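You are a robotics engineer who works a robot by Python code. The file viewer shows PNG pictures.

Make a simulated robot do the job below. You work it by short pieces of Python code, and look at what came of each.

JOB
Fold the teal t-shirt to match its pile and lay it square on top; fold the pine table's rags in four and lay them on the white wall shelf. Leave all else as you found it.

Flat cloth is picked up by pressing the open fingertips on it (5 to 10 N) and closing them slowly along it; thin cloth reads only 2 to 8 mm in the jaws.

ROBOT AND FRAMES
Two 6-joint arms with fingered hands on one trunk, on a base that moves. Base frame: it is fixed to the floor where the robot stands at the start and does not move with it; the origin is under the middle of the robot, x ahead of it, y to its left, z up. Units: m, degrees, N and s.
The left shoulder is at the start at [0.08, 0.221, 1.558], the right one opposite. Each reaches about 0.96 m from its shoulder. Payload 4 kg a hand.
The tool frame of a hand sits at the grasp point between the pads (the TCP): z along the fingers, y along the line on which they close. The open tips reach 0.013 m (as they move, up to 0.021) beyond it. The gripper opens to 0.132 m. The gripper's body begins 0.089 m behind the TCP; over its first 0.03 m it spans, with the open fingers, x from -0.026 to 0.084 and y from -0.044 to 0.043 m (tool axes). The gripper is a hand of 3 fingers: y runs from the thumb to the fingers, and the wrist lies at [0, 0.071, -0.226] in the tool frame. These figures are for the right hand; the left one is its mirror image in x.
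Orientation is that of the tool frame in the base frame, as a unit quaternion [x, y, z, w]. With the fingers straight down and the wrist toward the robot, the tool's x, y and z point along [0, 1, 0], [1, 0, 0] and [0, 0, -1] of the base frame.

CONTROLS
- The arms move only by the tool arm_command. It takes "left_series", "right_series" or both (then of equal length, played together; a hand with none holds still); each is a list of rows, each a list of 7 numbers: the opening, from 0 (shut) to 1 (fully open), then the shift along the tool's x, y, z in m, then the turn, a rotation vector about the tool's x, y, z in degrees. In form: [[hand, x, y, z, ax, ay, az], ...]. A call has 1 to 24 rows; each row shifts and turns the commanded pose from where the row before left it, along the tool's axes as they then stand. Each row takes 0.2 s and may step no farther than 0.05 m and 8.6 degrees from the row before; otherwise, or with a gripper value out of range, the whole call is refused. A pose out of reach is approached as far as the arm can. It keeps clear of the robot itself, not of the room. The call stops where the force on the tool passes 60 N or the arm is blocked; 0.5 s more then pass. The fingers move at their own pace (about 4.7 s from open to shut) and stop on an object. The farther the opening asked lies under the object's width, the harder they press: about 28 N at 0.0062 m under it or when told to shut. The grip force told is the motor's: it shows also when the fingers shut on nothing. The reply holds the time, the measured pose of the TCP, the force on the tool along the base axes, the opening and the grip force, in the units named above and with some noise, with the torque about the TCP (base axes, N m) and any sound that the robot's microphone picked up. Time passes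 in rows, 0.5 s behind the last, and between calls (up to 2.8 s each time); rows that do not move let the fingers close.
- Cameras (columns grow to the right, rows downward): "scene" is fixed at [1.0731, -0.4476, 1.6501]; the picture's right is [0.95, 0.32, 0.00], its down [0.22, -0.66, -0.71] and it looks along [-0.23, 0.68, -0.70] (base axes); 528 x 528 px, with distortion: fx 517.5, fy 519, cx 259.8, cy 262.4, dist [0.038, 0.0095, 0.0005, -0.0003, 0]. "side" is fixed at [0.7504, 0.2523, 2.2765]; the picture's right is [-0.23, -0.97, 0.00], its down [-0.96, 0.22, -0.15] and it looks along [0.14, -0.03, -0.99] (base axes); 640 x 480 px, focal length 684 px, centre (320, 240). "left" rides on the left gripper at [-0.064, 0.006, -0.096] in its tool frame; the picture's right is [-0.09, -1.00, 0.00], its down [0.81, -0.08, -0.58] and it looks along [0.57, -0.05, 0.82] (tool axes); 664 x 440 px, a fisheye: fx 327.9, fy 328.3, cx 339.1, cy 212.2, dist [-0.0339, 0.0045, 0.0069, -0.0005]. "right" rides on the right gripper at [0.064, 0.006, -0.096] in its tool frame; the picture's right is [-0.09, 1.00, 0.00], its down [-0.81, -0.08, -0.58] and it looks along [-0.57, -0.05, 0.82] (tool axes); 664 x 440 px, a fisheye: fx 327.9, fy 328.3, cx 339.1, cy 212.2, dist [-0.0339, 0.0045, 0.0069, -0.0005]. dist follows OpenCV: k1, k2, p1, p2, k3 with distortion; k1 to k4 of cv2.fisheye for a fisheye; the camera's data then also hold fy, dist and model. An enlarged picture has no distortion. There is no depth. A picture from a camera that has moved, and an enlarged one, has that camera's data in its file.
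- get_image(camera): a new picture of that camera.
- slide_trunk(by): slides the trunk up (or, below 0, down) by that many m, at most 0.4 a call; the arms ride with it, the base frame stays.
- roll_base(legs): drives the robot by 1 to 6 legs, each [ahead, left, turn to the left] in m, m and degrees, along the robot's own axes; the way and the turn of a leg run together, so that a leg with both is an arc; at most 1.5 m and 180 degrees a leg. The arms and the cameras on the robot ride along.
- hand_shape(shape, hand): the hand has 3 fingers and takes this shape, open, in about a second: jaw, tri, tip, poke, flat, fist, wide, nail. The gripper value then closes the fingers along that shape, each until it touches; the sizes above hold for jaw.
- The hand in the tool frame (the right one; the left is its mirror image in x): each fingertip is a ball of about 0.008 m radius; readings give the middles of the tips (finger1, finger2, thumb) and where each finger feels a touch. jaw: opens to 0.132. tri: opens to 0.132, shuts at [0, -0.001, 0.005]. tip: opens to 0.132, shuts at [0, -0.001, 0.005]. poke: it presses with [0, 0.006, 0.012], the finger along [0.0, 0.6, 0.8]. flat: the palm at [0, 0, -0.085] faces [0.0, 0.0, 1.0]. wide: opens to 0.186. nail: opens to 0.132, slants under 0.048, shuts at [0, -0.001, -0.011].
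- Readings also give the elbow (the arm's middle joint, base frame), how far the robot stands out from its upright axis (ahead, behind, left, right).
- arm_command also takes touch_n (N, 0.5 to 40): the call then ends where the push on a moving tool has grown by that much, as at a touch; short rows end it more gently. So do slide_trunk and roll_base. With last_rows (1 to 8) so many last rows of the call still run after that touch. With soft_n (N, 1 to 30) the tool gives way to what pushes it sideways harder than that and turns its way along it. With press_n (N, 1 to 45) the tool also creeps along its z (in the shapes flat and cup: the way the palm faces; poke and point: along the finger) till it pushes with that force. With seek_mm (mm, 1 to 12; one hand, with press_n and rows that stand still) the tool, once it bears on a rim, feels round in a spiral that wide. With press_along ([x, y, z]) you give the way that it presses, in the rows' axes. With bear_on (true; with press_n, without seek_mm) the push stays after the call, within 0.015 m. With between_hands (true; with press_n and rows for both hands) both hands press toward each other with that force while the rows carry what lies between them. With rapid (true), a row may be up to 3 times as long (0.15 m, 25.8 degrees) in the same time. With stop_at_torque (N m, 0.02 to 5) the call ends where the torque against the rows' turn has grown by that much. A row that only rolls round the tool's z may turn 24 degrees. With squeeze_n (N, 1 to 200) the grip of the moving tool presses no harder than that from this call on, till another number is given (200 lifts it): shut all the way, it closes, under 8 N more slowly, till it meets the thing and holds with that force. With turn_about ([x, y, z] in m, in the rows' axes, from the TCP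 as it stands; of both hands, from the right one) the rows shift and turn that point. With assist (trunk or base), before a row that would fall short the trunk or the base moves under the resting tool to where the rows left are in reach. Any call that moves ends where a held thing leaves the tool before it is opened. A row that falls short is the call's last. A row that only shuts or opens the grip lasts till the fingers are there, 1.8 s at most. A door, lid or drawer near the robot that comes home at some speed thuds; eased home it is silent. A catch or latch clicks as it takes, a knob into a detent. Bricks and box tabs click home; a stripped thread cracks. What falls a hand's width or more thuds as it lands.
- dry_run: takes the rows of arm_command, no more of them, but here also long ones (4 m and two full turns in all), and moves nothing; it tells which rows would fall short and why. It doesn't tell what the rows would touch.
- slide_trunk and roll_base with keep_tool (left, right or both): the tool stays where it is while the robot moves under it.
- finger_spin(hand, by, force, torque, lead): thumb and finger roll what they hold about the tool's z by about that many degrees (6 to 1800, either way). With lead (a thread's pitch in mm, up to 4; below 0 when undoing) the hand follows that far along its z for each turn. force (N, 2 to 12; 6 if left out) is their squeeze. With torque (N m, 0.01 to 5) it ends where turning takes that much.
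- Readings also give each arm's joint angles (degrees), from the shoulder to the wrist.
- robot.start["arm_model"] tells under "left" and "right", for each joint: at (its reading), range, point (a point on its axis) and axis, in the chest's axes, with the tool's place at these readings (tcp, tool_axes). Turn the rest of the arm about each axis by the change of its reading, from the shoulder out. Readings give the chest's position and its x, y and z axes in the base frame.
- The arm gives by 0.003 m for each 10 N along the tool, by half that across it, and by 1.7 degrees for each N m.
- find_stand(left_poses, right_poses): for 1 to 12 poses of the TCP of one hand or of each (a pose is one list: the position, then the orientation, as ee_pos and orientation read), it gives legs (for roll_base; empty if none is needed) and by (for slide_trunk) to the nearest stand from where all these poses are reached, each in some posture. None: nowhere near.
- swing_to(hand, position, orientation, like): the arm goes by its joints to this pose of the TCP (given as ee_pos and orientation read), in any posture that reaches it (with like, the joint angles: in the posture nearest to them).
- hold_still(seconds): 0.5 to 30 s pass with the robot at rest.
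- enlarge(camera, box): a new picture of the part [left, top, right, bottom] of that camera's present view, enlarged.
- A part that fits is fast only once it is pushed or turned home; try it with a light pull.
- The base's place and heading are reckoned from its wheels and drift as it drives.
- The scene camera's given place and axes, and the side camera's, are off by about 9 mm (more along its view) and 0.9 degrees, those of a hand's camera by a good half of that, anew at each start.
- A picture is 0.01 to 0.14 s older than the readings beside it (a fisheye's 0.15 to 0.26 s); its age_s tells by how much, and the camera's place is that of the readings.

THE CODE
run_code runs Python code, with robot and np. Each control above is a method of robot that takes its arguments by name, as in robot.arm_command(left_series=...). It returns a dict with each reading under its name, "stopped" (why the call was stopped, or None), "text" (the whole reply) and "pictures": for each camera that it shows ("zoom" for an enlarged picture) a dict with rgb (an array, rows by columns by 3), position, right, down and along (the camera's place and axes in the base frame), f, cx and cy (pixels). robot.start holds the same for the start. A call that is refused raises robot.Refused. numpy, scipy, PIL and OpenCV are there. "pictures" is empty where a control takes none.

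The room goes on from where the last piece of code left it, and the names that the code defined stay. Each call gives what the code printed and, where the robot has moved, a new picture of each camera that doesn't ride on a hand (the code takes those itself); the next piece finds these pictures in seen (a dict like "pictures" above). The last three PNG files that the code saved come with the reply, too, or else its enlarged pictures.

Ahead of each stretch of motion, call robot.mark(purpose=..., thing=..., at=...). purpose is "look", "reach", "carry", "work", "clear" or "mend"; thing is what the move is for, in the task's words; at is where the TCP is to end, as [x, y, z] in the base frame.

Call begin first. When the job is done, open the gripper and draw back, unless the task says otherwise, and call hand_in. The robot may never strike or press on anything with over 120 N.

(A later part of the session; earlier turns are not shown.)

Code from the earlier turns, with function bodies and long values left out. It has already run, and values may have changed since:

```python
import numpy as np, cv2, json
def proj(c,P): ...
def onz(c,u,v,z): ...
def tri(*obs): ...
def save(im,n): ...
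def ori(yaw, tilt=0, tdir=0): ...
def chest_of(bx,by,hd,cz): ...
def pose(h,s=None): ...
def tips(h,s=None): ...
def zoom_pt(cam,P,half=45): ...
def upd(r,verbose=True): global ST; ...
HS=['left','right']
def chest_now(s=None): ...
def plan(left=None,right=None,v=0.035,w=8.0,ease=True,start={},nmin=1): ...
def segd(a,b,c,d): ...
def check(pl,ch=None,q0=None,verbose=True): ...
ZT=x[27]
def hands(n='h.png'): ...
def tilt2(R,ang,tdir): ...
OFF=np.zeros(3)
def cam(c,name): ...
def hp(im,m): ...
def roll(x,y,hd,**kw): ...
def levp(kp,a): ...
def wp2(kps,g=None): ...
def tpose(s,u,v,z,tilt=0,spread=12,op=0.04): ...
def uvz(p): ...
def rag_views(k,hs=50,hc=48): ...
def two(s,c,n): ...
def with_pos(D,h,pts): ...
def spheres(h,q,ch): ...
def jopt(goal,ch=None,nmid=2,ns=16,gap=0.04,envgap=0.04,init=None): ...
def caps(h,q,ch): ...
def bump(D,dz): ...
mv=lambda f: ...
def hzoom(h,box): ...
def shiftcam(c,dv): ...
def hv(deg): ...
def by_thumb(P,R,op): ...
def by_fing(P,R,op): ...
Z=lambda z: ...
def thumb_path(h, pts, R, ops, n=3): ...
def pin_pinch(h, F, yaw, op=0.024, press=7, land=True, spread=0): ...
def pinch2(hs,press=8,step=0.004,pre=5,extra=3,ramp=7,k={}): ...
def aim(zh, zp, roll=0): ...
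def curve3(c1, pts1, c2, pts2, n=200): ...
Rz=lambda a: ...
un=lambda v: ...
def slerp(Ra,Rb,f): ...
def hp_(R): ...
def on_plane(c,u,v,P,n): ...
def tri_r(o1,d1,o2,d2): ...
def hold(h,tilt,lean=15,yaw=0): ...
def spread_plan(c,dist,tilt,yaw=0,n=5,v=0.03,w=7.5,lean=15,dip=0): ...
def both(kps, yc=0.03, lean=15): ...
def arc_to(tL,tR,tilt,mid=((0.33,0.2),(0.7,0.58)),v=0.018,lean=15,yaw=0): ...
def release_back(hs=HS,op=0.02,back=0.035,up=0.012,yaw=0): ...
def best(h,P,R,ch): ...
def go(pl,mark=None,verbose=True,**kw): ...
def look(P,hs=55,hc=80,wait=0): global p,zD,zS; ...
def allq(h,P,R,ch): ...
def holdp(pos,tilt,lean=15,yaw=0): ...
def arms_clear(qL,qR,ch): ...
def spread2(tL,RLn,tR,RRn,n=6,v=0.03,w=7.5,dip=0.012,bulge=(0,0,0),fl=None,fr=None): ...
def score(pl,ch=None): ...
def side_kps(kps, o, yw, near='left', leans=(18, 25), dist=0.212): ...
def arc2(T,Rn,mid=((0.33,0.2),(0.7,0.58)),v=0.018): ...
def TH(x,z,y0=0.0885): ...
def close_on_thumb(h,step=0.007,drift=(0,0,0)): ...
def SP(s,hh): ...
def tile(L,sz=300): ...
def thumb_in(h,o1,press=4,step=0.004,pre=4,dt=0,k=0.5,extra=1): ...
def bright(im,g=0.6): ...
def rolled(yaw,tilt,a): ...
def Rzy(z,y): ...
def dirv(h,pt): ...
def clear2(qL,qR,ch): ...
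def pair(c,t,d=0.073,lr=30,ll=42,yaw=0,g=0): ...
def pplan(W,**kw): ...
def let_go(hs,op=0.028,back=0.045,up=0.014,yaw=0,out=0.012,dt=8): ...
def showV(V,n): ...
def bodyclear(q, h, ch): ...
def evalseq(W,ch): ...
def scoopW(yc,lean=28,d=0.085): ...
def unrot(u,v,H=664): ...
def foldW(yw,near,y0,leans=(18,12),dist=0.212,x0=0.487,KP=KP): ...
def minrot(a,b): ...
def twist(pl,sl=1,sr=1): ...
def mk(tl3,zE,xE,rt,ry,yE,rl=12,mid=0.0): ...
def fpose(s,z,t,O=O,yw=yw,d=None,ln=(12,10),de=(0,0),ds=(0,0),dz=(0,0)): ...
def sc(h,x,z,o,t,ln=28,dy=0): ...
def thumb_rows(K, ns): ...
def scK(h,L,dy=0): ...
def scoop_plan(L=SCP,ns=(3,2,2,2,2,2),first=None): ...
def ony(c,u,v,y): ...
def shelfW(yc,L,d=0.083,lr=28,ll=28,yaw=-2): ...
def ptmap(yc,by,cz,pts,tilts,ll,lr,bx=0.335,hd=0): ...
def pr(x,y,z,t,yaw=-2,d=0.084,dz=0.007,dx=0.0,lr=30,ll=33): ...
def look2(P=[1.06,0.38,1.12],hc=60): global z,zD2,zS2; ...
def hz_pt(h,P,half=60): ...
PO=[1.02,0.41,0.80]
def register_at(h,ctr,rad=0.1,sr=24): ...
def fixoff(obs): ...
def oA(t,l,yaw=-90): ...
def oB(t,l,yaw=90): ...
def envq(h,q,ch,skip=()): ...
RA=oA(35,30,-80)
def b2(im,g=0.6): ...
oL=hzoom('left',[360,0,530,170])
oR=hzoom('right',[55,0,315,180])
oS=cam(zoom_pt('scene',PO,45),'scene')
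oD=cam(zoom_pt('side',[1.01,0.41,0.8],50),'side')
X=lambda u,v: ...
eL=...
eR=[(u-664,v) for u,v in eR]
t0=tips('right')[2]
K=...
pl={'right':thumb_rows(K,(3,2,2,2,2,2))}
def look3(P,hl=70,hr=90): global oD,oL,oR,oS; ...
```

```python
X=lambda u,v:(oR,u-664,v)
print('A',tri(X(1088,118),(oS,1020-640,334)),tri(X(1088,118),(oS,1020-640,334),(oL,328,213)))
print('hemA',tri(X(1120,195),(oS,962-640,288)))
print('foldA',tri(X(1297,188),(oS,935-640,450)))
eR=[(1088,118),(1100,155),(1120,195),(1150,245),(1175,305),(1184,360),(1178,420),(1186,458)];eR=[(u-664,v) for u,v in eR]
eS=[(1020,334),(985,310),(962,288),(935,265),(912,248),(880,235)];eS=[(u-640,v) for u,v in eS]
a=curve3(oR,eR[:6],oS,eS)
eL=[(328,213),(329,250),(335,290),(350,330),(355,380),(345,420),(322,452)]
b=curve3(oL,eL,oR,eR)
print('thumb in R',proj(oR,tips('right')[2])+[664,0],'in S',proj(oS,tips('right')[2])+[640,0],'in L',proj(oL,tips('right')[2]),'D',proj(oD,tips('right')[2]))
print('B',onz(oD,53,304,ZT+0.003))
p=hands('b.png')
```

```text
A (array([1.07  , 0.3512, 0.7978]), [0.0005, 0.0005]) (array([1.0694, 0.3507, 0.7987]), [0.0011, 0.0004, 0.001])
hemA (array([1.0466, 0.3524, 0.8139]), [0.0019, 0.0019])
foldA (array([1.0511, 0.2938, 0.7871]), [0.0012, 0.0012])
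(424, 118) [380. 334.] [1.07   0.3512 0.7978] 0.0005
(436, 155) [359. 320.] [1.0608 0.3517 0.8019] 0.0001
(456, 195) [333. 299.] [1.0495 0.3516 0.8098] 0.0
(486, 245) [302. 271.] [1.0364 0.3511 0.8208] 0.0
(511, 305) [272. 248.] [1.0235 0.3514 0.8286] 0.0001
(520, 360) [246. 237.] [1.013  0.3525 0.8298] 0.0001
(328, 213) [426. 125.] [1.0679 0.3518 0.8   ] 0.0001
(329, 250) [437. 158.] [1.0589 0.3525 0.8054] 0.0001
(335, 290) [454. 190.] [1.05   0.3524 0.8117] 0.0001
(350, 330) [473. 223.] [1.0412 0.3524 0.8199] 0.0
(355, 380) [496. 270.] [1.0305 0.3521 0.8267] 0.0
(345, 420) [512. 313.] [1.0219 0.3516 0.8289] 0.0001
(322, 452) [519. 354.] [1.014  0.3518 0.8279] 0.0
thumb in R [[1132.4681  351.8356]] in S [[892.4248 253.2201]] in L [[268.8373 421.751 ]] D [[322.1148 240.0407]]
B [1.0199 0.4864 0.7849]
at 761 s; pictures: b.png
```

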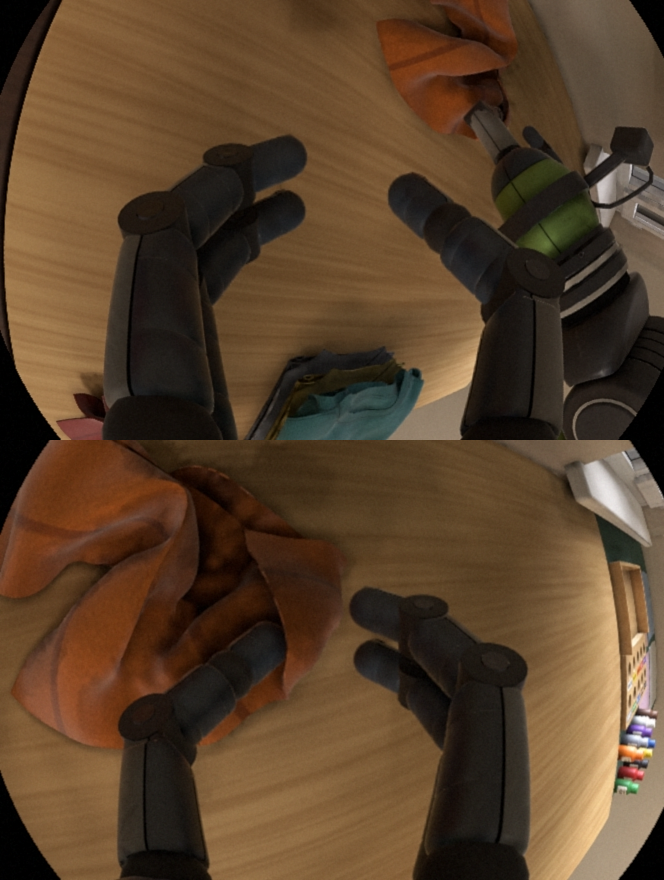

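```python
t0=tips('right')[2]
K=[(t0,pose('right')[1],0.024),((1.027,0.357,0.8225),RA,0.024),((1.039,0.352,0.8255),RA,0.024),((1.050,0.346,0.825),RA,0.024)]
pl={'right':thumb_rows(K,(2,2,2))}
r=go(pl,('reach','orange rag','right'))
look3([1.05,0.35,0.82],60,130);print(tips('right'))
```

```text
rows 6 bad [] 0 margin {'right': (52, 2, 5)} dq {'right': 2} arms (np.float64(0.065), 'fing', 'palm', 0) env (np.float64(0.021), 'R', 'wrist', 'shelf', 5) qend {'right': [-27, 33, 54, -4, -58, 107]}
t 762.6 stopped None
  left [0.9147 0.5348 0.8852] F [-0.7, 1.2, -0.8] open 0.0289 ff 0.0 q [17.3, 5.8, 0.0, 95.9, 69.4, -81.1, 96.8]
  right [1.0449 0.33   0.8383] F [0.0, -0.7, -1.3] open 0.0251 ff 0.0 q [-27.4, 32.4, 0.0, 56.3, -4.6, -58.2, 107.3]
  >> ["right joints allow a turn about the tool's z of: [40.0, -50.0]"]
[[1.0549 0.3128 0.8506]
 [1.034  0.309  0.8388]
 [1.0496 0.3466 0.8244]]
at 763 s; pictures: scene, side, h.png, a.png
```

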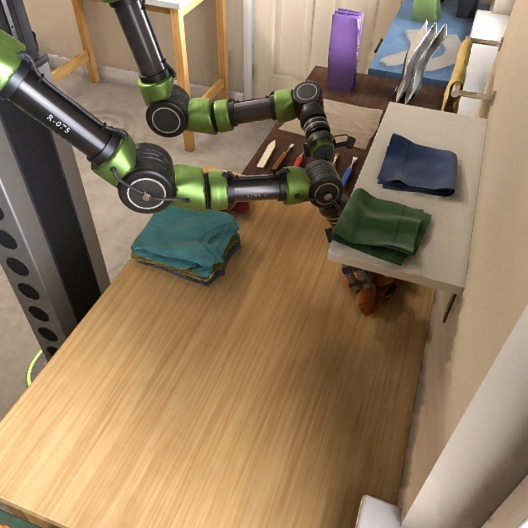

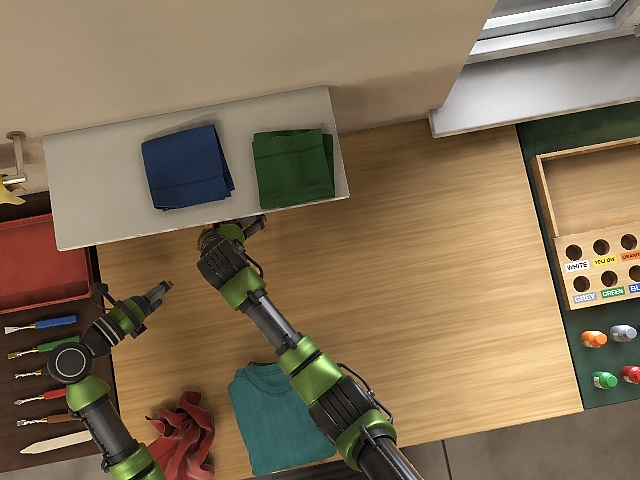

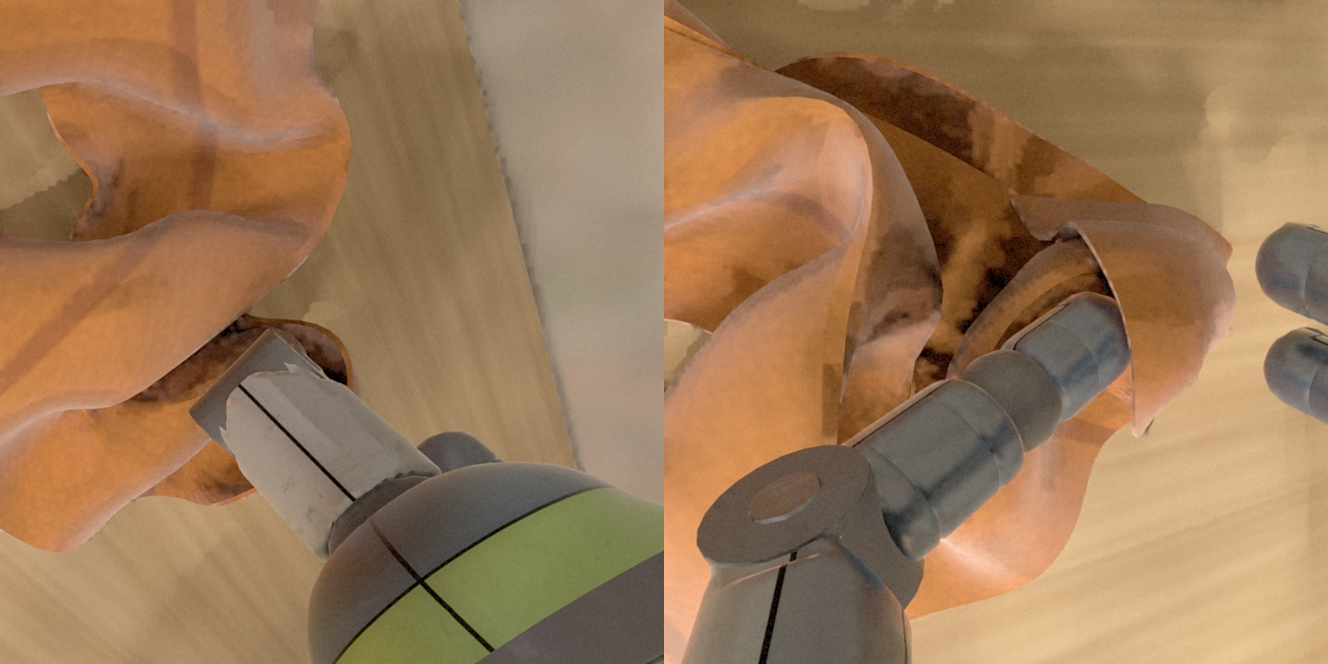

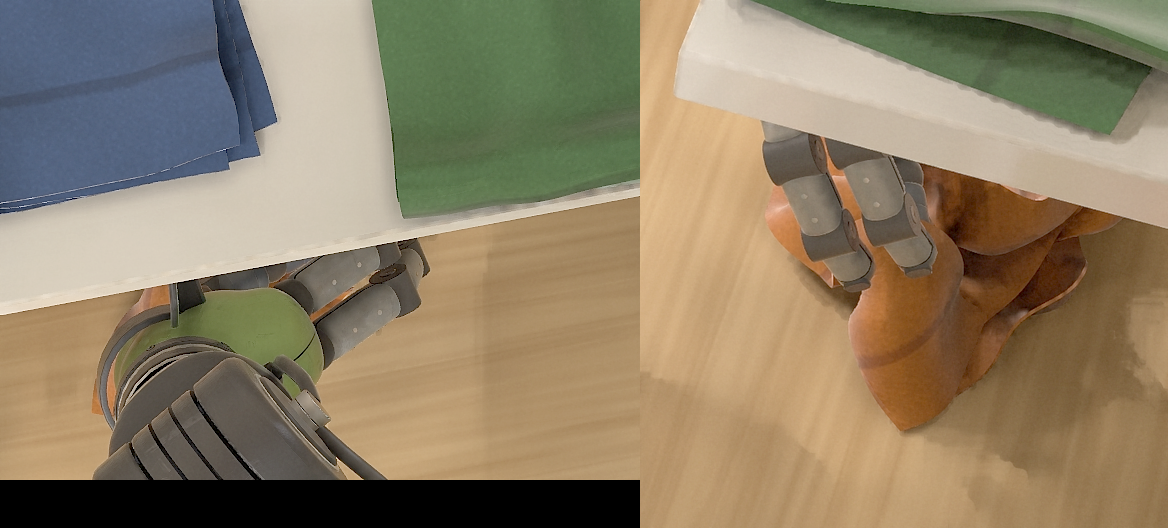

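```python
pl=close_on_thumb('right',step=0.006,drift=(-0.002,-0.002,-0.004))
r=go(pl,('reach','orange rag','right'))
look3([1.05,0.35,0.82],60,130);print(tips('right'))
```

```text
rows 6 bad [] 0 margin {'right': (49, 2, 4)} dq {'right': 2} arms (np.float64(0.063), 'fing', 'wrist', 4) env (np.float64(0.024), 'R', 'wrist', 'shelf', 0) qend {'right': [-28, 34, 51, -5, -55, 108]}
t 764.3 stopped None
  left [0.9145 0.5348 0.8853] F [-0.9, 1.3, -0.7] open 0.0289 ff 0.0 q [17.3, 5.8, 0.0, 95.9, 69.4, -81.1, 96.8]
  right [1.0444 0.3388 0.8274] F [0.1, -1.3, -0.6] open 0.0 ff 21.6 q [-28.2, 33.6, 0.0, 52.4, -5.2, -55.6, 108.5]
  >> ["right joints allow a turn about the tool's z of: [40.0, -50.0]"]
[[1.0575 0.3329 0.8313]
 [1.0371 0.3289 0.8199]
 [1.0489 0.3422 0.8192]]
at 765 s; pictures: scene, side, h.png, a.png
```

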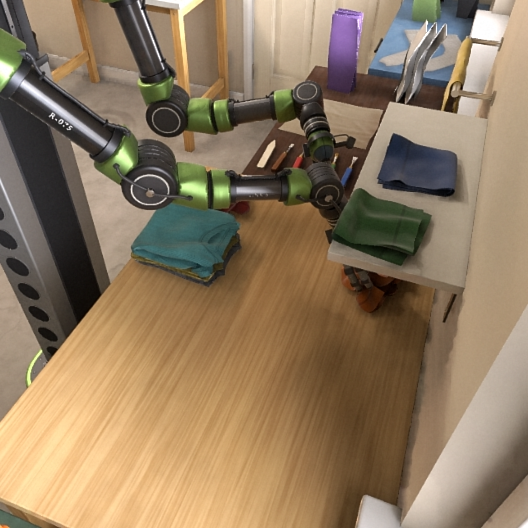

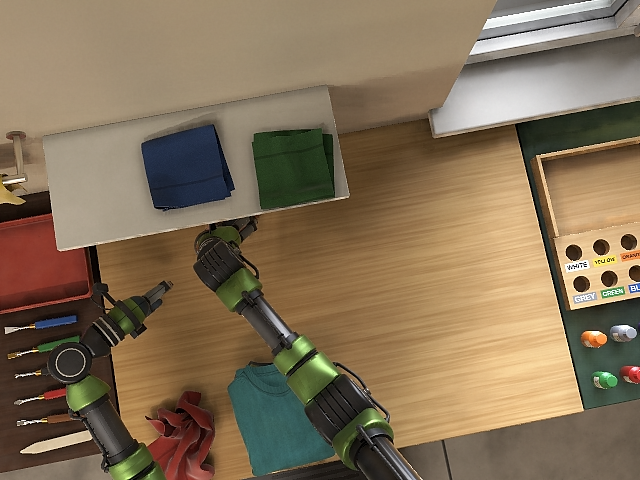

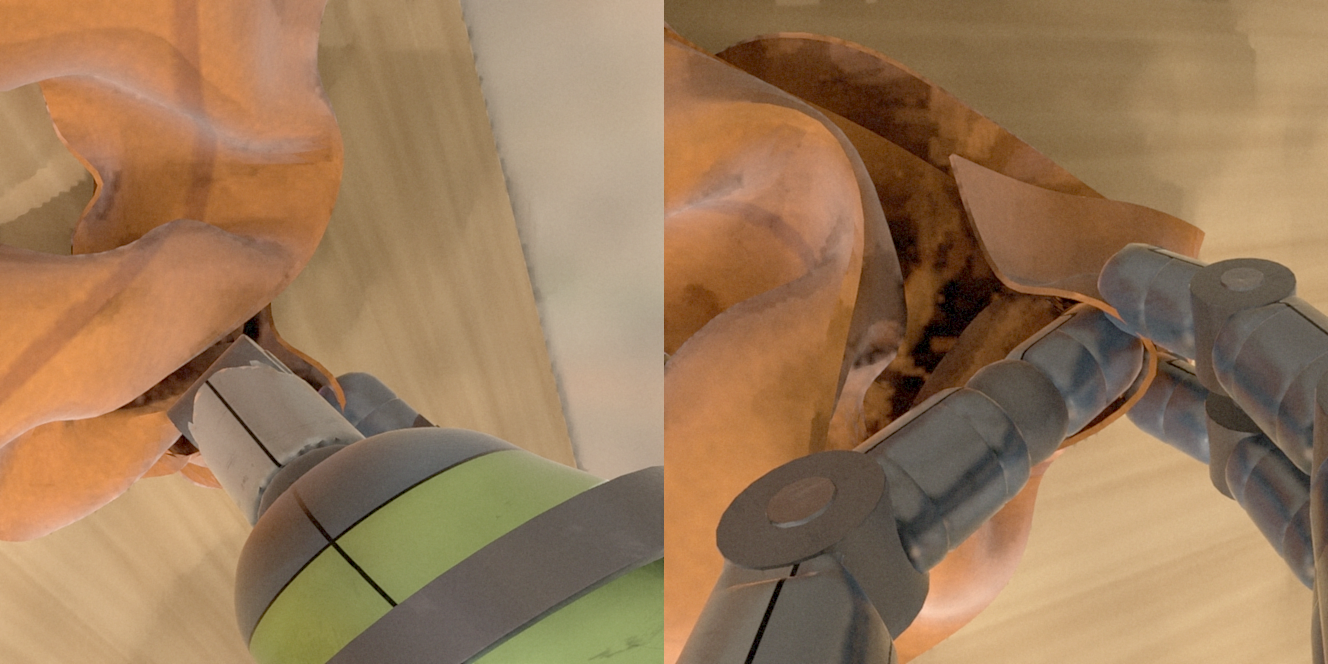

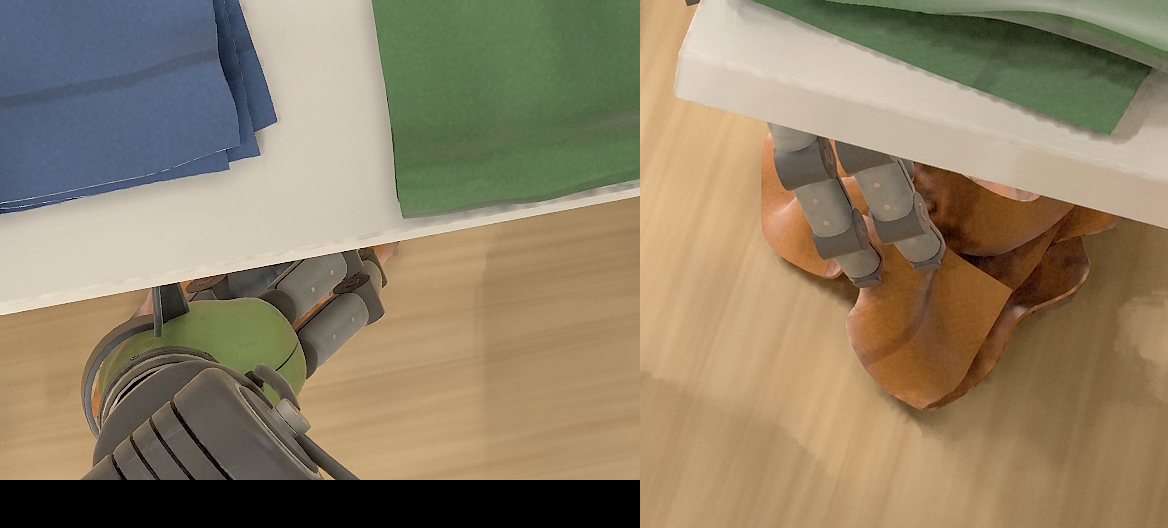

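```python
A_=tri((oR,951-664,155),(oS,1009-640,290));print(A_,np.round(pose('right')[1].T@(A_[0]-pose('right')[0]),4))
ch=chest_of(0.228,0.09,0,1.53)
for x in (0.76,0.82):
  for zh in (-10,10,25):
    for zp in (-20,-35):
        q=best('right',[x,0.08,1.2],aim(zh,zp,0),ch);print('R',x,zh,zp,q,q and round(bodyclear(np.array(q,float),'right',ch),3))
for x in (0.74,0.80):
  for zh in (-60,-30,0,20):
    for zp in (-10,-30):
        print('L',x,zh,zp,best('left',[x,0.08,1.0],aim(zh,zp,0),ch),best('left',[x,0.08,1.0],aim(zh,zp,180),ch))
```

```text
(array([1.0912, 0.3524, 0.7996]), [0.0002, 0.0002]) [ 0.0278 -0.0322  0.0366]
R 0.76 -10 -20 [-38, -10, 128, -8, -43, 111] -0.008
R 0.76 -10 -35 [-34, -4, 131, 2, -63, 113] -0.002
R 0.76 10 -20 [-22, -13, 130, 38, -51, 69] 0.016
R 0.76 10 -35 [-21, -5, 132, 33, -71, 86] 0.018
R 0.76 25 -20 [-11, -10, 127, 59, -69, 51] 0.033
R 0.76 25 -35 [-12, -2, 129, 50, -84, 71] 0.033
R 0.82 -10 -20 [-32, -3, 120, 0, -43, 103] 0.007
R 0.82 -10 -35 [-29, 4, 122, 7, -63, 108] 0.014
R 0.82 10 -20 [-18, -4, 121, 41, -54, 66] 0.028
R 0.82 10 -35 [-18, 3, 123, 36, -72, 83] 0.03
R 0.82 25 -20 [-9, -1, 118, 60, -70, 50] 0.042
R 0.82 25 -35 [-10, 6, 119, 52, -84, 69] 0.045
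L 0.74 -60 -10 [-16, -14, 90, 149, -7, 114] [0, 3, 73, 80, -98, -9]
L 0.74 -60 -30 [-20, -14, 103, -9, -22, -100] [-4, 2, 86, 67, -99, 15]
L 0.74 -30 -10 [-42, -14, 90, -91, -52, 5] [-12, -12, 89, 89, -58, -5]
L 0.74 -30 -30 [-41, -12, 101, -63, -57, -35] [-14, -11, 100, 65, -63, 32]
L 0.74 0 -10 [-55, 1, 76, -81, -94, 8] [-37, -15, 91, 154, -7, -58]
L 0.74 0 -30 [-52, 1, 88, -67, -95, -17] [-34, -14, 103, 24, -23, 85]
L 0.74 20 -10 [-57, 15, 58, -73, -113, 16] [-51, -8, 85, -97, -30, -161]
L 0.74 20 -30 [-53, 12, 74, -63, -114, -6] [-46, -9, 98, -43, -31, 158]
L 0.8 -60 -10 [-13, -5, 82, 129, -8, 133] [0, 14, 59, 80, -97, -12]
L 0.8 -60 -30 [-16, -5, 94, -1, -22, -109] [-3, 12, 74, 67, -99, 13]
L 0.8 -30 -10 [-35, -7, 83, -92, -45, 4] [-10, -4, 80, 89, -60, -4]
L 0.8 -30 -30 [-34, -5, 94, -61, -52, -39] [-11, -2, 92, 65, -65, 31]
L 0.8 0 -10 [-48, 7, 68, -83, -87, 8] [-31, -8, 84, 119, -11, -24]
L 0.8 0 -30 [-46, 7, 81, -67, -89, -19] [-28, -7, 96, 34, -27, 74]
L 0.8 20 -10 [-51, 22, 46, -75, -106, 18] [-43, -1, 78, -102, -23, -157]
L 0.8 20 -30 [-48, 19, 65, -64, -107, -6] [-39, -2, 91, -33, -26, 146]
at 765 s; pictures: none, as the robot has not moved
```

```python
RH=tilt2(ori(35),28,55)
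RL1=aim(-25,-22,180)
PR,RR0=pose('right');PL,RL0=pose('left')
WR=[((1.0,0.33,0.85),RR0,0),((0.93,0.31,0.90),slerp(RR0,RH,0.25),0),((0.885,0.31,0.97),slerp(RR0,RH,0.6),0),((0.87,0.325,1.05),RH,0)]
WL=[((0.885,0.545,0.905),slerp(RL0,RL1,0.15),0.032),((0.84,0.535,0.95),slerp(RL0,RL1,0.4),0.036),((0.80,0.49,1.0),slerp(RL0,RL1,0.7),0.04),((0.775,0.43,1.035),RL1,0.04)]
pl=plan(left=WL,right=WR,v=0.03,w=8.3)
ok,q=check(pl)
for dz in (0,0.05,0.1,0.155):
    ch=chest_now();ch=(ch[0]+Z(dz),ch[1]);print(dz,[envq(h,q[h],ch) for h in HS],[round(bodyclear(q[h],h,ch),3) for h in HS])
```

```text
rows 19 bad [('right', 10, np.float64(0.002)), ('right', 11, np.float64(0.043)), ('right', 12, np.float64(0.086)), ('right', 13, np.float64(0.131))] 9 margin {'left': (9, 2, 18), 'right': (0, 4, 10)} dq {'left': 4, 'right': 9} arms (np.float64(0.069), 'fing', 'wrist', 0) env (np.float64(0.014), 'R', 'fing', 'shelf', 14) qend {'left': [6, -24, 138, 68, -82, 42], 'right': [-16, 30, 119, 14, -115, -9]}
0 [(np.float64(0.178), 'fing', 'pile'), (np.float64(0.083), 'fing', 'green')] [np.float64(0.037), np.float64(0.11)]
0.05 [(np.float64(0.193), 'fing', 'shelf'), (np.float64(0.124), 'fing', 'green')] [np.float64(0.037), np.float64(0.11)]
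0.1 [(np.float64(0.198), 'fing', 'shelf'), (np.float64(0.17), 'fing', 'green')] [np.float64(0.037), np.float64(0.11)]
0.155 [(np.float64(0.216), 'fing', 'shelf'), (np.float64(0.198), 'fing', 'wall')] [np.float64(0.037), np.float64(0.11)]
at 765 s; pictures: none, as the robot has not moved
```

```python
for zh,zp,zz in ((60,-40,1.03),(50,-40,1.03),(45,-35,1.03),(40,-40,1.0),(55,-35,1.0),(60,-40,0.98)):
    print(zh,zp,zz,best('right',[0.87,0.325,zz],aim(zh,zp,0),chest_now()),best('right',[0.84,0.36,zz],aim(zh,zp,0),chest_now()))
for zh,zp,zz in ((-60,-40,1.05),(-75,-35,1.05),(-45,-40,1.03),(-60,-40,1.0)):
    print(zh,zp,zz,best('left',[0.86,0.36,zz],aim(zh,zp,180),chest_now()),best('left',[0.83,0.39,zz],aim(zh,zp,180),chest_now()))
```

```text
60 -40 1.03 None [-8, 11, 113, 69, -113, 55]
50 -40 1.03 [-4, 10, 114, 67, -109, 58] [-10, 7, 119, 64, -105, 61]
45 -35 1.03 [-4, 6, 117, 66, -101, 55] [-10, 2, 121, 63, -97, 58]
40 -40 1.0 [-6, 4, 116, 60, -98, 59] [-13, 1, 120, 58, -93, 62]
55 -35 1.0 [-2, 8, 108, 69, -108, 45] [-8, 5, 113, 68, -104, 48]
60 -40 0.98 [-3, 12, 103, 67, -114, 44] [-8, 8, 108, 66, -110, 47]
-60 -40 1.05 None None
-75 -35 1.05 None None
-45 -40 1.03 [-4, 6, 119, 64, -105, 61] [1, 2, 124, 67, -109, 60]
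-60 -40 1.0 None None
at 765 s; pictures: none, as the robot has not moved
```

```python
RH=aim(42,-38,0);RL1=aim(-38,-36,180)
WR=[((1.0,0.33,0.85),RR0,0),((0.93,0.31,0.895),slerp(RR0,RH,0.3),0),((0.88,0.31,0.96),slerp(RR0,RH,0.7),0),((0.865,0.32,1.03),RH,0)]
WL=[((0.89,0.545,0.905),slerp(RL0,RL1,0.15),0.031),((0.85,0.535,0.945),slerp(RL0,RL1,0.4),0.033),((0.825,0.50,0.995),slerp(RL0,RL1,0.7),0.035),((0.81,0.45,1.04),RL1,0.035)]
pl=plan(left=WL,right=WR,v=0.028,w=8.3)
r=go(pl,('carry','orange rag','right'))
if r and not r['stopped']:
    robot.mark(purpose='carry',thing='orange rag',at=[0.865,0.32,1.2])
    r=upd(robot.slide_trunk(by=0.165));print(chest_now()[0])
look([0.865,0.32,1.05],hs=80,hc=140)
```

```text
rows 13 bad [] 0 margin {'left': (6, 4, 11), 'right': (14, 4, 12)} dq {'left': 4, 'right': 11} arms (np.float64(0.068), 'fing', 'wrist', 0) env (np.float64(0.034), 'R', 'wrist', 'shelf', 0) qend {'left': [11, -4, 131, 70, -109, 57], 'right': [-5, 5, 119, 63, -101, 60]}
t 768.6 stopped None
  left [0.8105 0.4504 1.0405] F [0.5, 2.1, -1.1] open 0.0331 ff 0.1 q [11.4, -4.5, 0.0, 131.2, 70.7, -109.5, 57.1]
  right [0.8656 0.3188 1.0299] F [1.5, 1.8, -1.5] open 0.0 ff 28.3 q [-4.7, 4.8, 0.0, 119.8, 63.6, -101.0, 60.0]
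  >> ["left joints allow a turn about the tool's z of: [10.0, -120.0]", "right joints allow a turn about the tool's z of: [110.0, -20.0]"]
t 771.3 stopped None
  left [0.8102 0.4499 1.2048] F [0.3, 2.7, -1.3] open 0.0331 ff 0.1 q [11.3, -4.7, 0.0, 131.2, 70.5, -109.3, 56.9]
  right [0.865  0.3196 1.1938] F [1.0, 2.2, -1.9] open 0.0 ff 27.8 q [-4.8, 4.6, 0.0, 119.7, 63.5, -100.9, 59.9]
[0.3304 0.3385 1.5419]
at 773 s; pictures: scene, side, a.png, b.png
```

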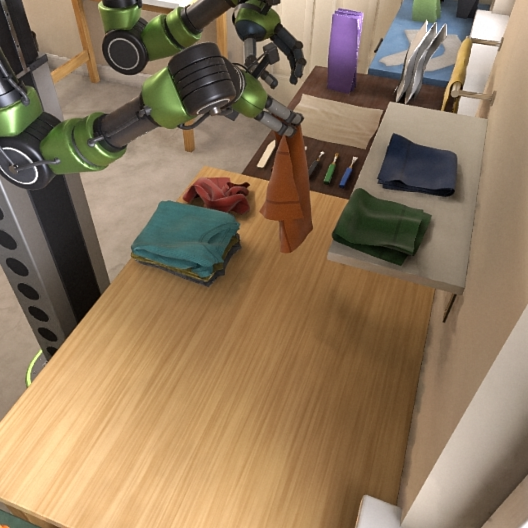

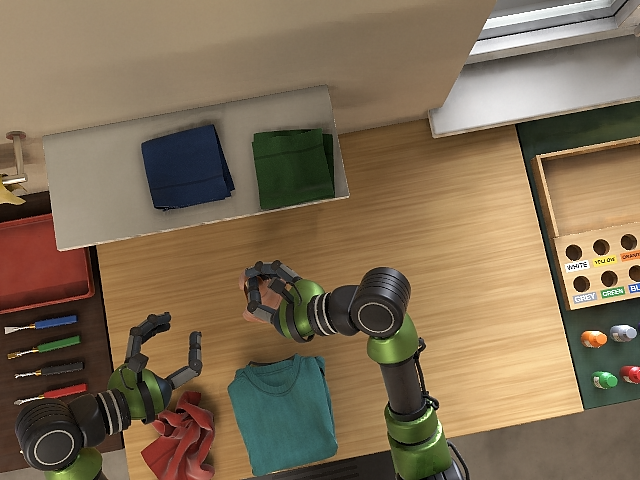

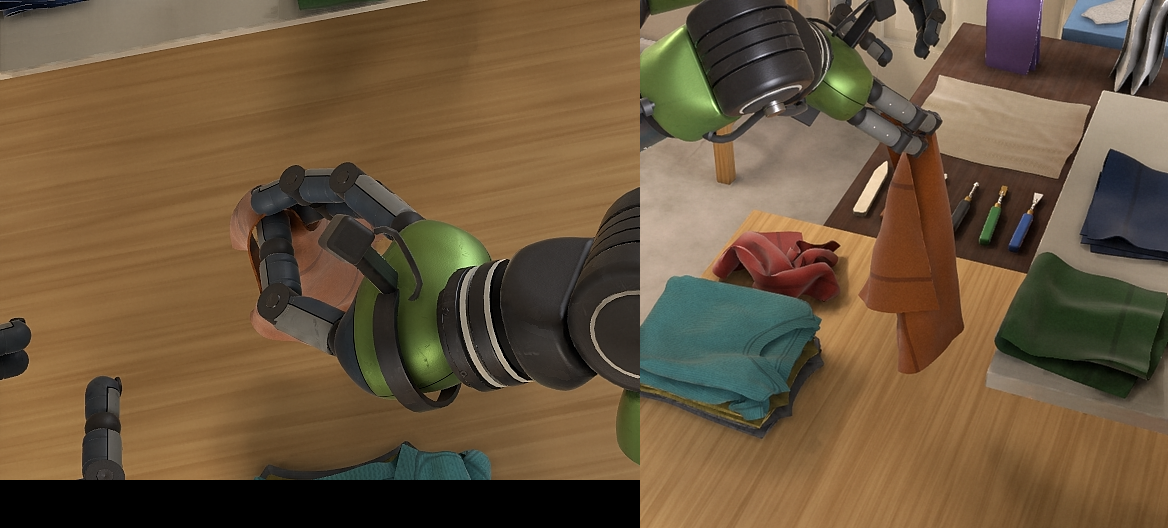

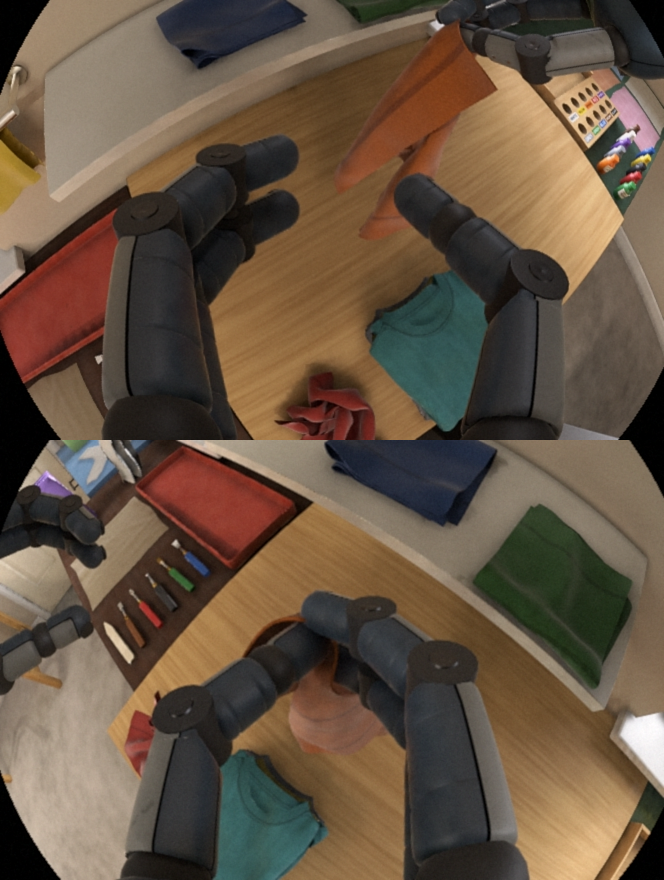

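```python
robot.mark(purpose='carry',thing='orange rag',at=[0.768,0.037,1.194])
roll(0.228,0.06,0)
P=pose('right')[0]
zS=cam(zoom_pt('scene',P-Z(0.13),135),'scene');zD=cam(zoom_pt('side',P+[-0.02,0.04,0],70),'side');two(zD,zS,'a.png')
oL=hzoom('left',[320,0,570,250]);oR=hzoom('right',[210,120,430,340]);save(np.hstack([b2(oL['rgb'],0.8),b2(oR['rgb'],0.8)]),'h.png')
for h in HS: print(h,np.round(tips(h),4),[proj(zD,t)[0].round() for t in tips(h)])
```

```text
t 775.9 stopped None
  left [0.7161 0.1782 1.2044] F [0.3, 1.8, -0.3] open 0.0331 ff 0.0 q [11.4, -4.5, 0.0, 131.1, 70.6, -109.4, 57.0]
  right [0.7709 0.047  1.1943] F [0.7, 1.7, -1.7] open 0.0 ff 28.5 q [-4.8, 4.8, 0.0, 119.7, 63.6, -100.9, 60.0]
[0.2324, 0.0624, -0.0] []
left [[0.7413 0.1916 1.211 ]
 [0.7298 0.1992 1.1919]
 [0.7018 0.1554 1.2029]] [array([ 81., 318.]), array([ 68., 347.]), array([178., 387.])]
right [[0.7817 0.0521 1.2008]
 [0.7722 0.0413 1.1805]
 [0.7707 0.0525 1.1913]] [array([358., 163.]), array([378., 181.]), array([359., 188.])]
at 778 s; pictures: scene, side, a.png, h.png
```

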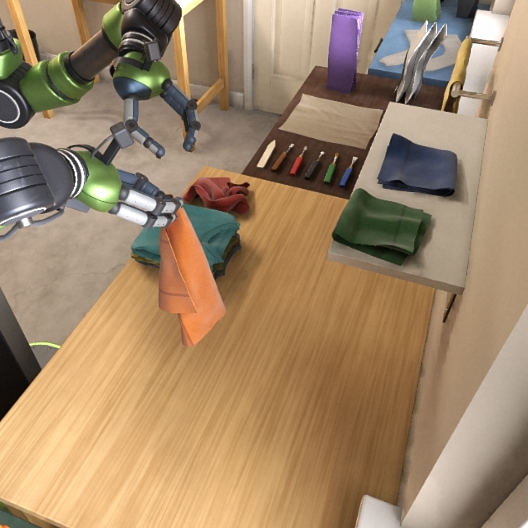

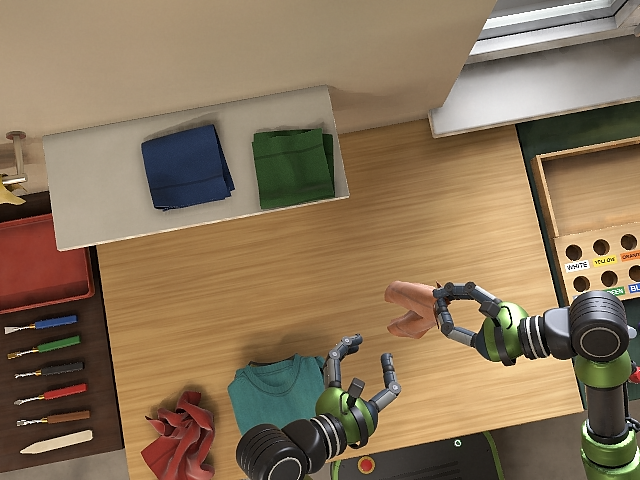

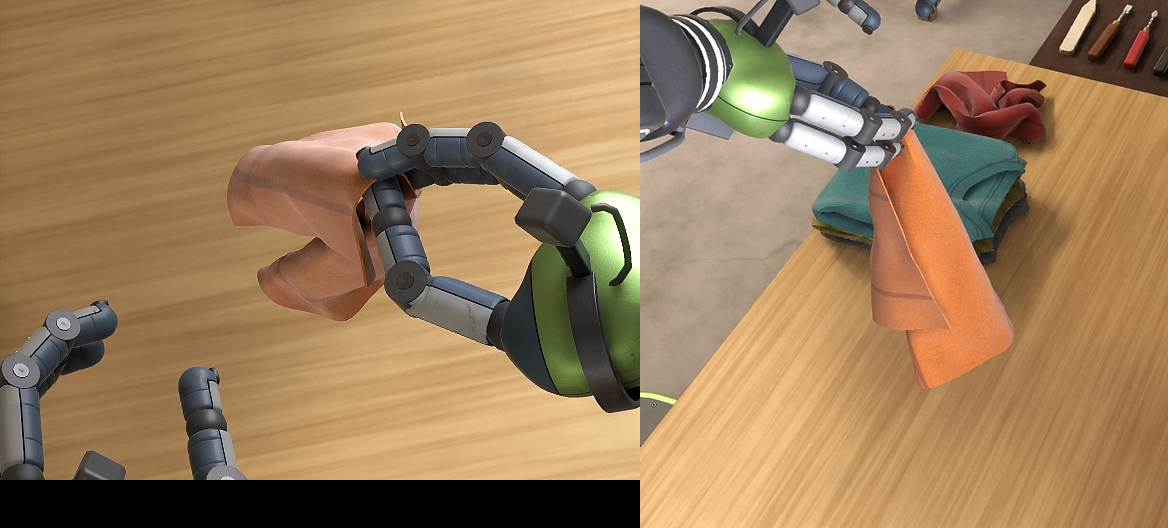

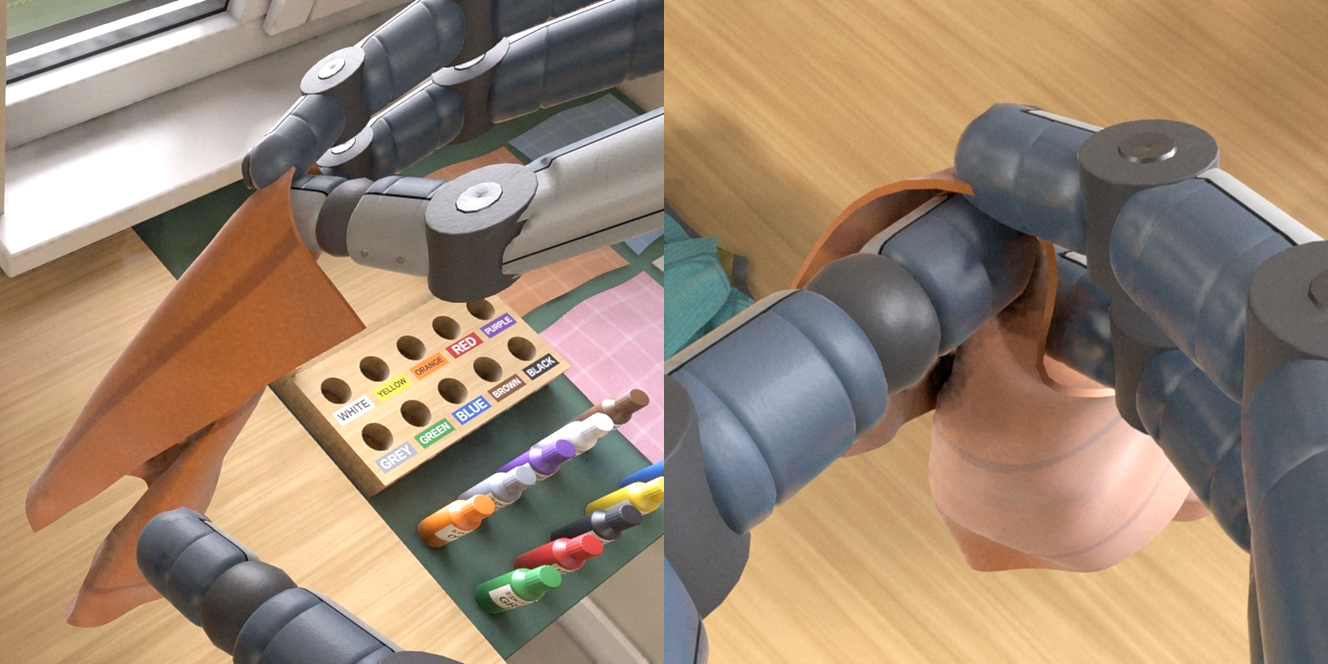

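```python
zS2=cam(zoom_pt('scene',tips('left').mean(0),35),'scene');zD2=cam(zoom_pt('side',[0.74,0.1,1.19],55),'side')
a=zD2['rgb'].copy();b=zS2['rgb'].copy()
for h in HS:
    for t in tips(h):
        for im,c in ((a,zD2),(b,zS2)):
            u,v=proj(c,t)[0];d=np.linalg.norm(t-c['position']);cv2.circle(im,(int(u),int(v)),int(0.008*c['f']/d),(255,0,0),1)
save(np.hstack([np.pad(bright(a),((0,48),(0,0),(0,0))),bright(b)]),'a.png')
print([proj(zS2,t)[0].round() for t in tips('left')],[proj(zD2,t)[0].round() for t in tips('left')])
```

```text
[array([396., 174.]), array([368., 223.]), array([154., 261.])] [array([ 46., 300.]), array([ 30., 337.]), array([170., 388.])]
at 782 s; pictures: a.png
```

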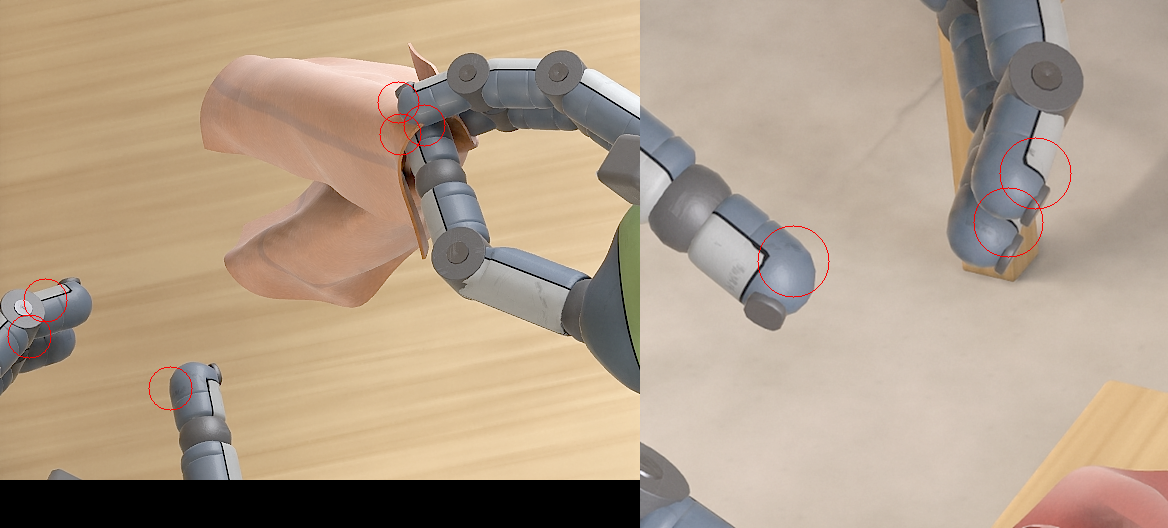

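```python
tl=tips('left')
s=fixoff([(zD2,tl[2],194,386),(zD2,tl[0],69,304),(zD2,tl[1],54,342),(zD2,tips('right')[0],419,104),(zS2,tl[2],779-640,276),(zS2,tl[1],985-640,233),(zS2,tl[0],1007-640,186)])
OFF[:2]+=s;print(OFF)
zD2=cam(zoom_pt('side',np.array([0.74,0.1,1.19])+np.r_[s,0],55),'side')
A_=tri((oL,365,329),(zD2,425,259));print('A',A_)
eD=[(425,259),(416,230),(405,195),(399,170),(403,148)]
e1=curve3(oL,[(335,290),(305,245),(291,205)],zD2,eD)
print([np.round(ony(oL,u,v,y),3) for (u,v),y in (((315,357),0.058),((265,386),0.06))])
zS=cam(zoom_pt('scene',pose('right')[0]-Z(0.13),135),'scene');zD=cam(zoom_pt('side',pose('right')[0]+[-0.02,0.04,0],70),'side')
print(tips('right'))
```

```text
shift [0.0023 0.0073] res [ 0.0012 -0.001   0.     -0.0008 -0.0003  0.     -0.0014 -0.0007  0.0001  0.0003  0.0003 -0.      0.0018  0.0012  0.0001 -0.0001  0.0006  0.0009 -0.001
 -0.0001  0.0006]
[0.0004 0.0027 0.    ]
A (array([0.7266, 0.0704, 1.202 ]), [0.0034, 0.0034])
(335, 290) [421. 245.] [0.735  0.0726 1.2067] 0.0
(305, 245) [410. 210.] [0.7479 0.074  1.2107] 0.0
(291, 205) [403. 188.] [0.756  0.0753 1.2164] 0.0
[array([0.733, 0.058, 1.175]), array([0.74 , 0.06 , 1.154])]
[[0.7817 0.0521 1.2008]
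 [0.7722 0.0413 1.1805]
 [0.7707 0.0525 1.1913]]
at 782 s; pictures: 1422_zoom.png, 1423_zoom.png, 1424_zoom.png
```

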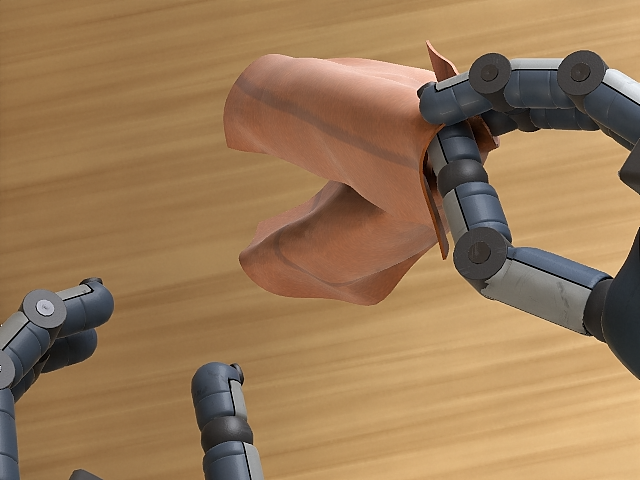

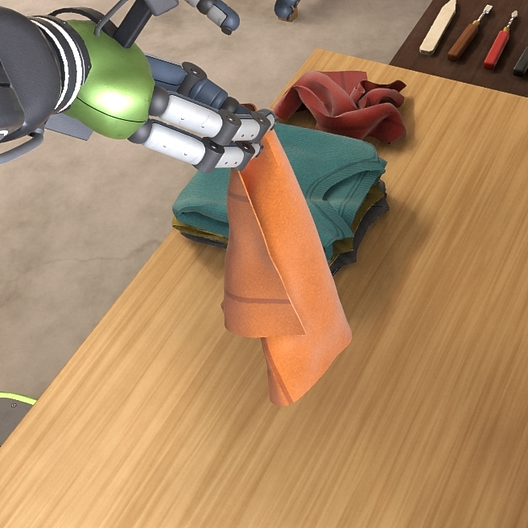

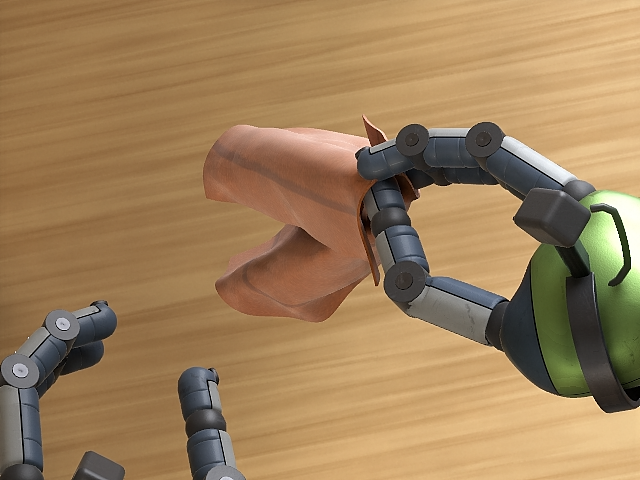

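```python
oL=hzoom('left',[320,0,570,250]);save(b2(oL['rgb'],0.8),'h.png')
A_=tri((oL,365,329),(zD2,446,259));print('A',A_)
eD=[(446,259),(437,232),(425,195),(420,170),(423,148)]
e1=curve3(oL,[(335,290),(305,245),(291,205)],zD2,eD)
print([np.round(ony(oL,u,v,y),3) for (u,v),y in (((315,357),0.061),((265,386),0.062))])
print('B',tri((zS,305,334),(zD,364,116)))
```

```text
A (array([0.7267, 0.0627, 1.1965]), [0.0015, 0.0015])
(335, 290) [437. 233.] [0.7379 0.0647 1.2005] 0.0
(305, 245) [425. 196.] [0.7514 0.0664 1.2049] 0.0
(291, 205) [420. 171.] [0.7604 0.067  1.2103] 0.0
[array([0.732, 0.061, 1.178]), array([0.74 , 0.062, 1.156])]
B (array([0.8135, 0.0171, 1.0158]), [0.0008, 0.0008])
at 782 s; pictures: h.png
```

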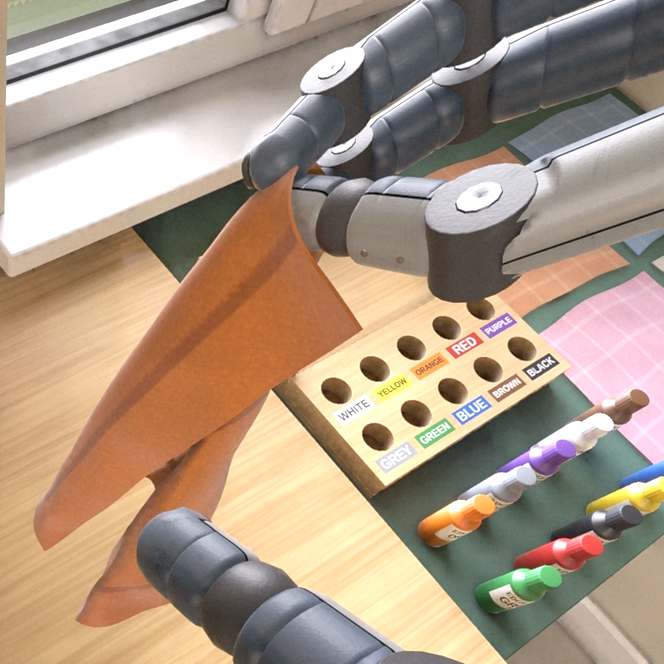

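```python
def fingerpts(h,P,R,op):
    # rough chain of balls for thumb and fingers, tool frame -> world
    o=op/2;L=[]
    for x in (0.012,-0.012):
        for a,b,r_ in (((x,0.008+o,0.005),(x,0.03+o*0.9,-0.015),0.0085),((x,0.03+o*0.9,-0.015),(x,0.052+o*0.6,-0.04),0.011),((x,0.052+o*0.6,-0.04),(x,0.03,-0.095),0.012)): L.append((a,b,r_))
    L+=[((0,-0.009-o,0.004),(0,-0.03-o*0.9,-0.014),0.0088),((0,-0.03-o*0.9,-0.014),(0,-0.052-o*0.6,-0.04),0.0115),((0,-0.052-o*0.6,-0.04),(0,-0.03,-0.095),0.012)]
    sx=1 if h=='right' else -1
    L+=[((0,0,-0.115),(0,0.01,-0.15),0.042),((sx*0.03,0.006,-0.125),(sx*0.068,0.006,-0.105),0.018)]
    return [(np.array(P)+R@np.array(a),np.array(P)+R@np.array(b),r_) for a,b,r_ in L]
NM=['f1d','f1m','f1p','f2d','f2m','f2p','td','tm','tp','palm','cam']
def hclear(L,R_):
    A=fingerpts('left',*L);B=fingerpts('right',*R_)
    return sorted((round(float(segd(a[0],a[1],b[0],b[1])-a[2]-b[2]),4),NM[i],NM[j]) for i,a in enumerate(A) for j,b in enumerate(B))[:3]
PR,RR=pose('right')
for zh in (-10,-25,-35):
    for zp in (5,-10):
        R=aim(zh,zp,180);T=np.array([0.751,0.063,1.171])-R[:,2]*0.0045
        q=best('left',T,R,chest_now())
        print(zh,zp,q,q and round(bodyclear(np.array(q,float),'left',chest_now()),3),hclear((T,R,0.02),(PR,RR,0)),hclear((T,R,0.0),(PR,RR,0))[0],hclear((T-R[:,2]*0.025,R,0.025),(PR,RR,0))[0])
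```

```text
-10 5 [-27, -20, 112, 94, -23, -6] 0.033 [(0.009, 'f2d', 'td'), (0.0096, 'f2d', 'tm'), (0.0118, 'td', 'f2d')] (0.0018, 'f2d', 'td') (0.0163, 'f2d', 'tm')
-10 -10 [-26, -19, 121, 51, -31, 46] 0.016 [(0.0086, 'f2d', 'td'), (0.0107, 'f2d', 'tm'), (0.0118, 'td', 'f2d')] (0.0011, 'f2d', 'td') (0.0112, 'f2d', 'tm')
-25 5 [-13, -17, 110, 92, -52, -3] 0.047 [(0.0078, 'f2d', 'td'), (0.0108, 'f2d', 'tm'), (0.0142, 'td', 'td')] (0.0011, 'f2d', 'td') (0.0181, 'f2d', 'tm')
-25 -10 [-13, -17, 120, 71, -56, 28] 0.034 [(0.0068, 'f2d', 'td'), (0.0118, 'f2d', 'tm'), (0.0141, 'td', 'td')] (-0.0, 'f2d', 'td') (0.0132, 'f2d', 'tm')
-35 5 [-6, -13, 107, 93, -68, -1] 0.055 [(0.0065, 'f2d', 'td'), (0.0115, 'f2d', 'tm'), (0.0148, 'td', 'tm')] (0.0005, 'f2d', 'td') (0.0193, 'f2d', 'tm')
-35 -10 [-7, -13, 116, 77, -71, 24] 0.044 [(0.0051, 'f2d', 'td'), (0.0124, 'f2d', 'tm'), (0.0147, 'td', 'tm')] (-0.0009, 'f2d', 'td') (0.0145, 'f2d', 'tm')
at 782 s; pictures: none, as the robot has not moved
```

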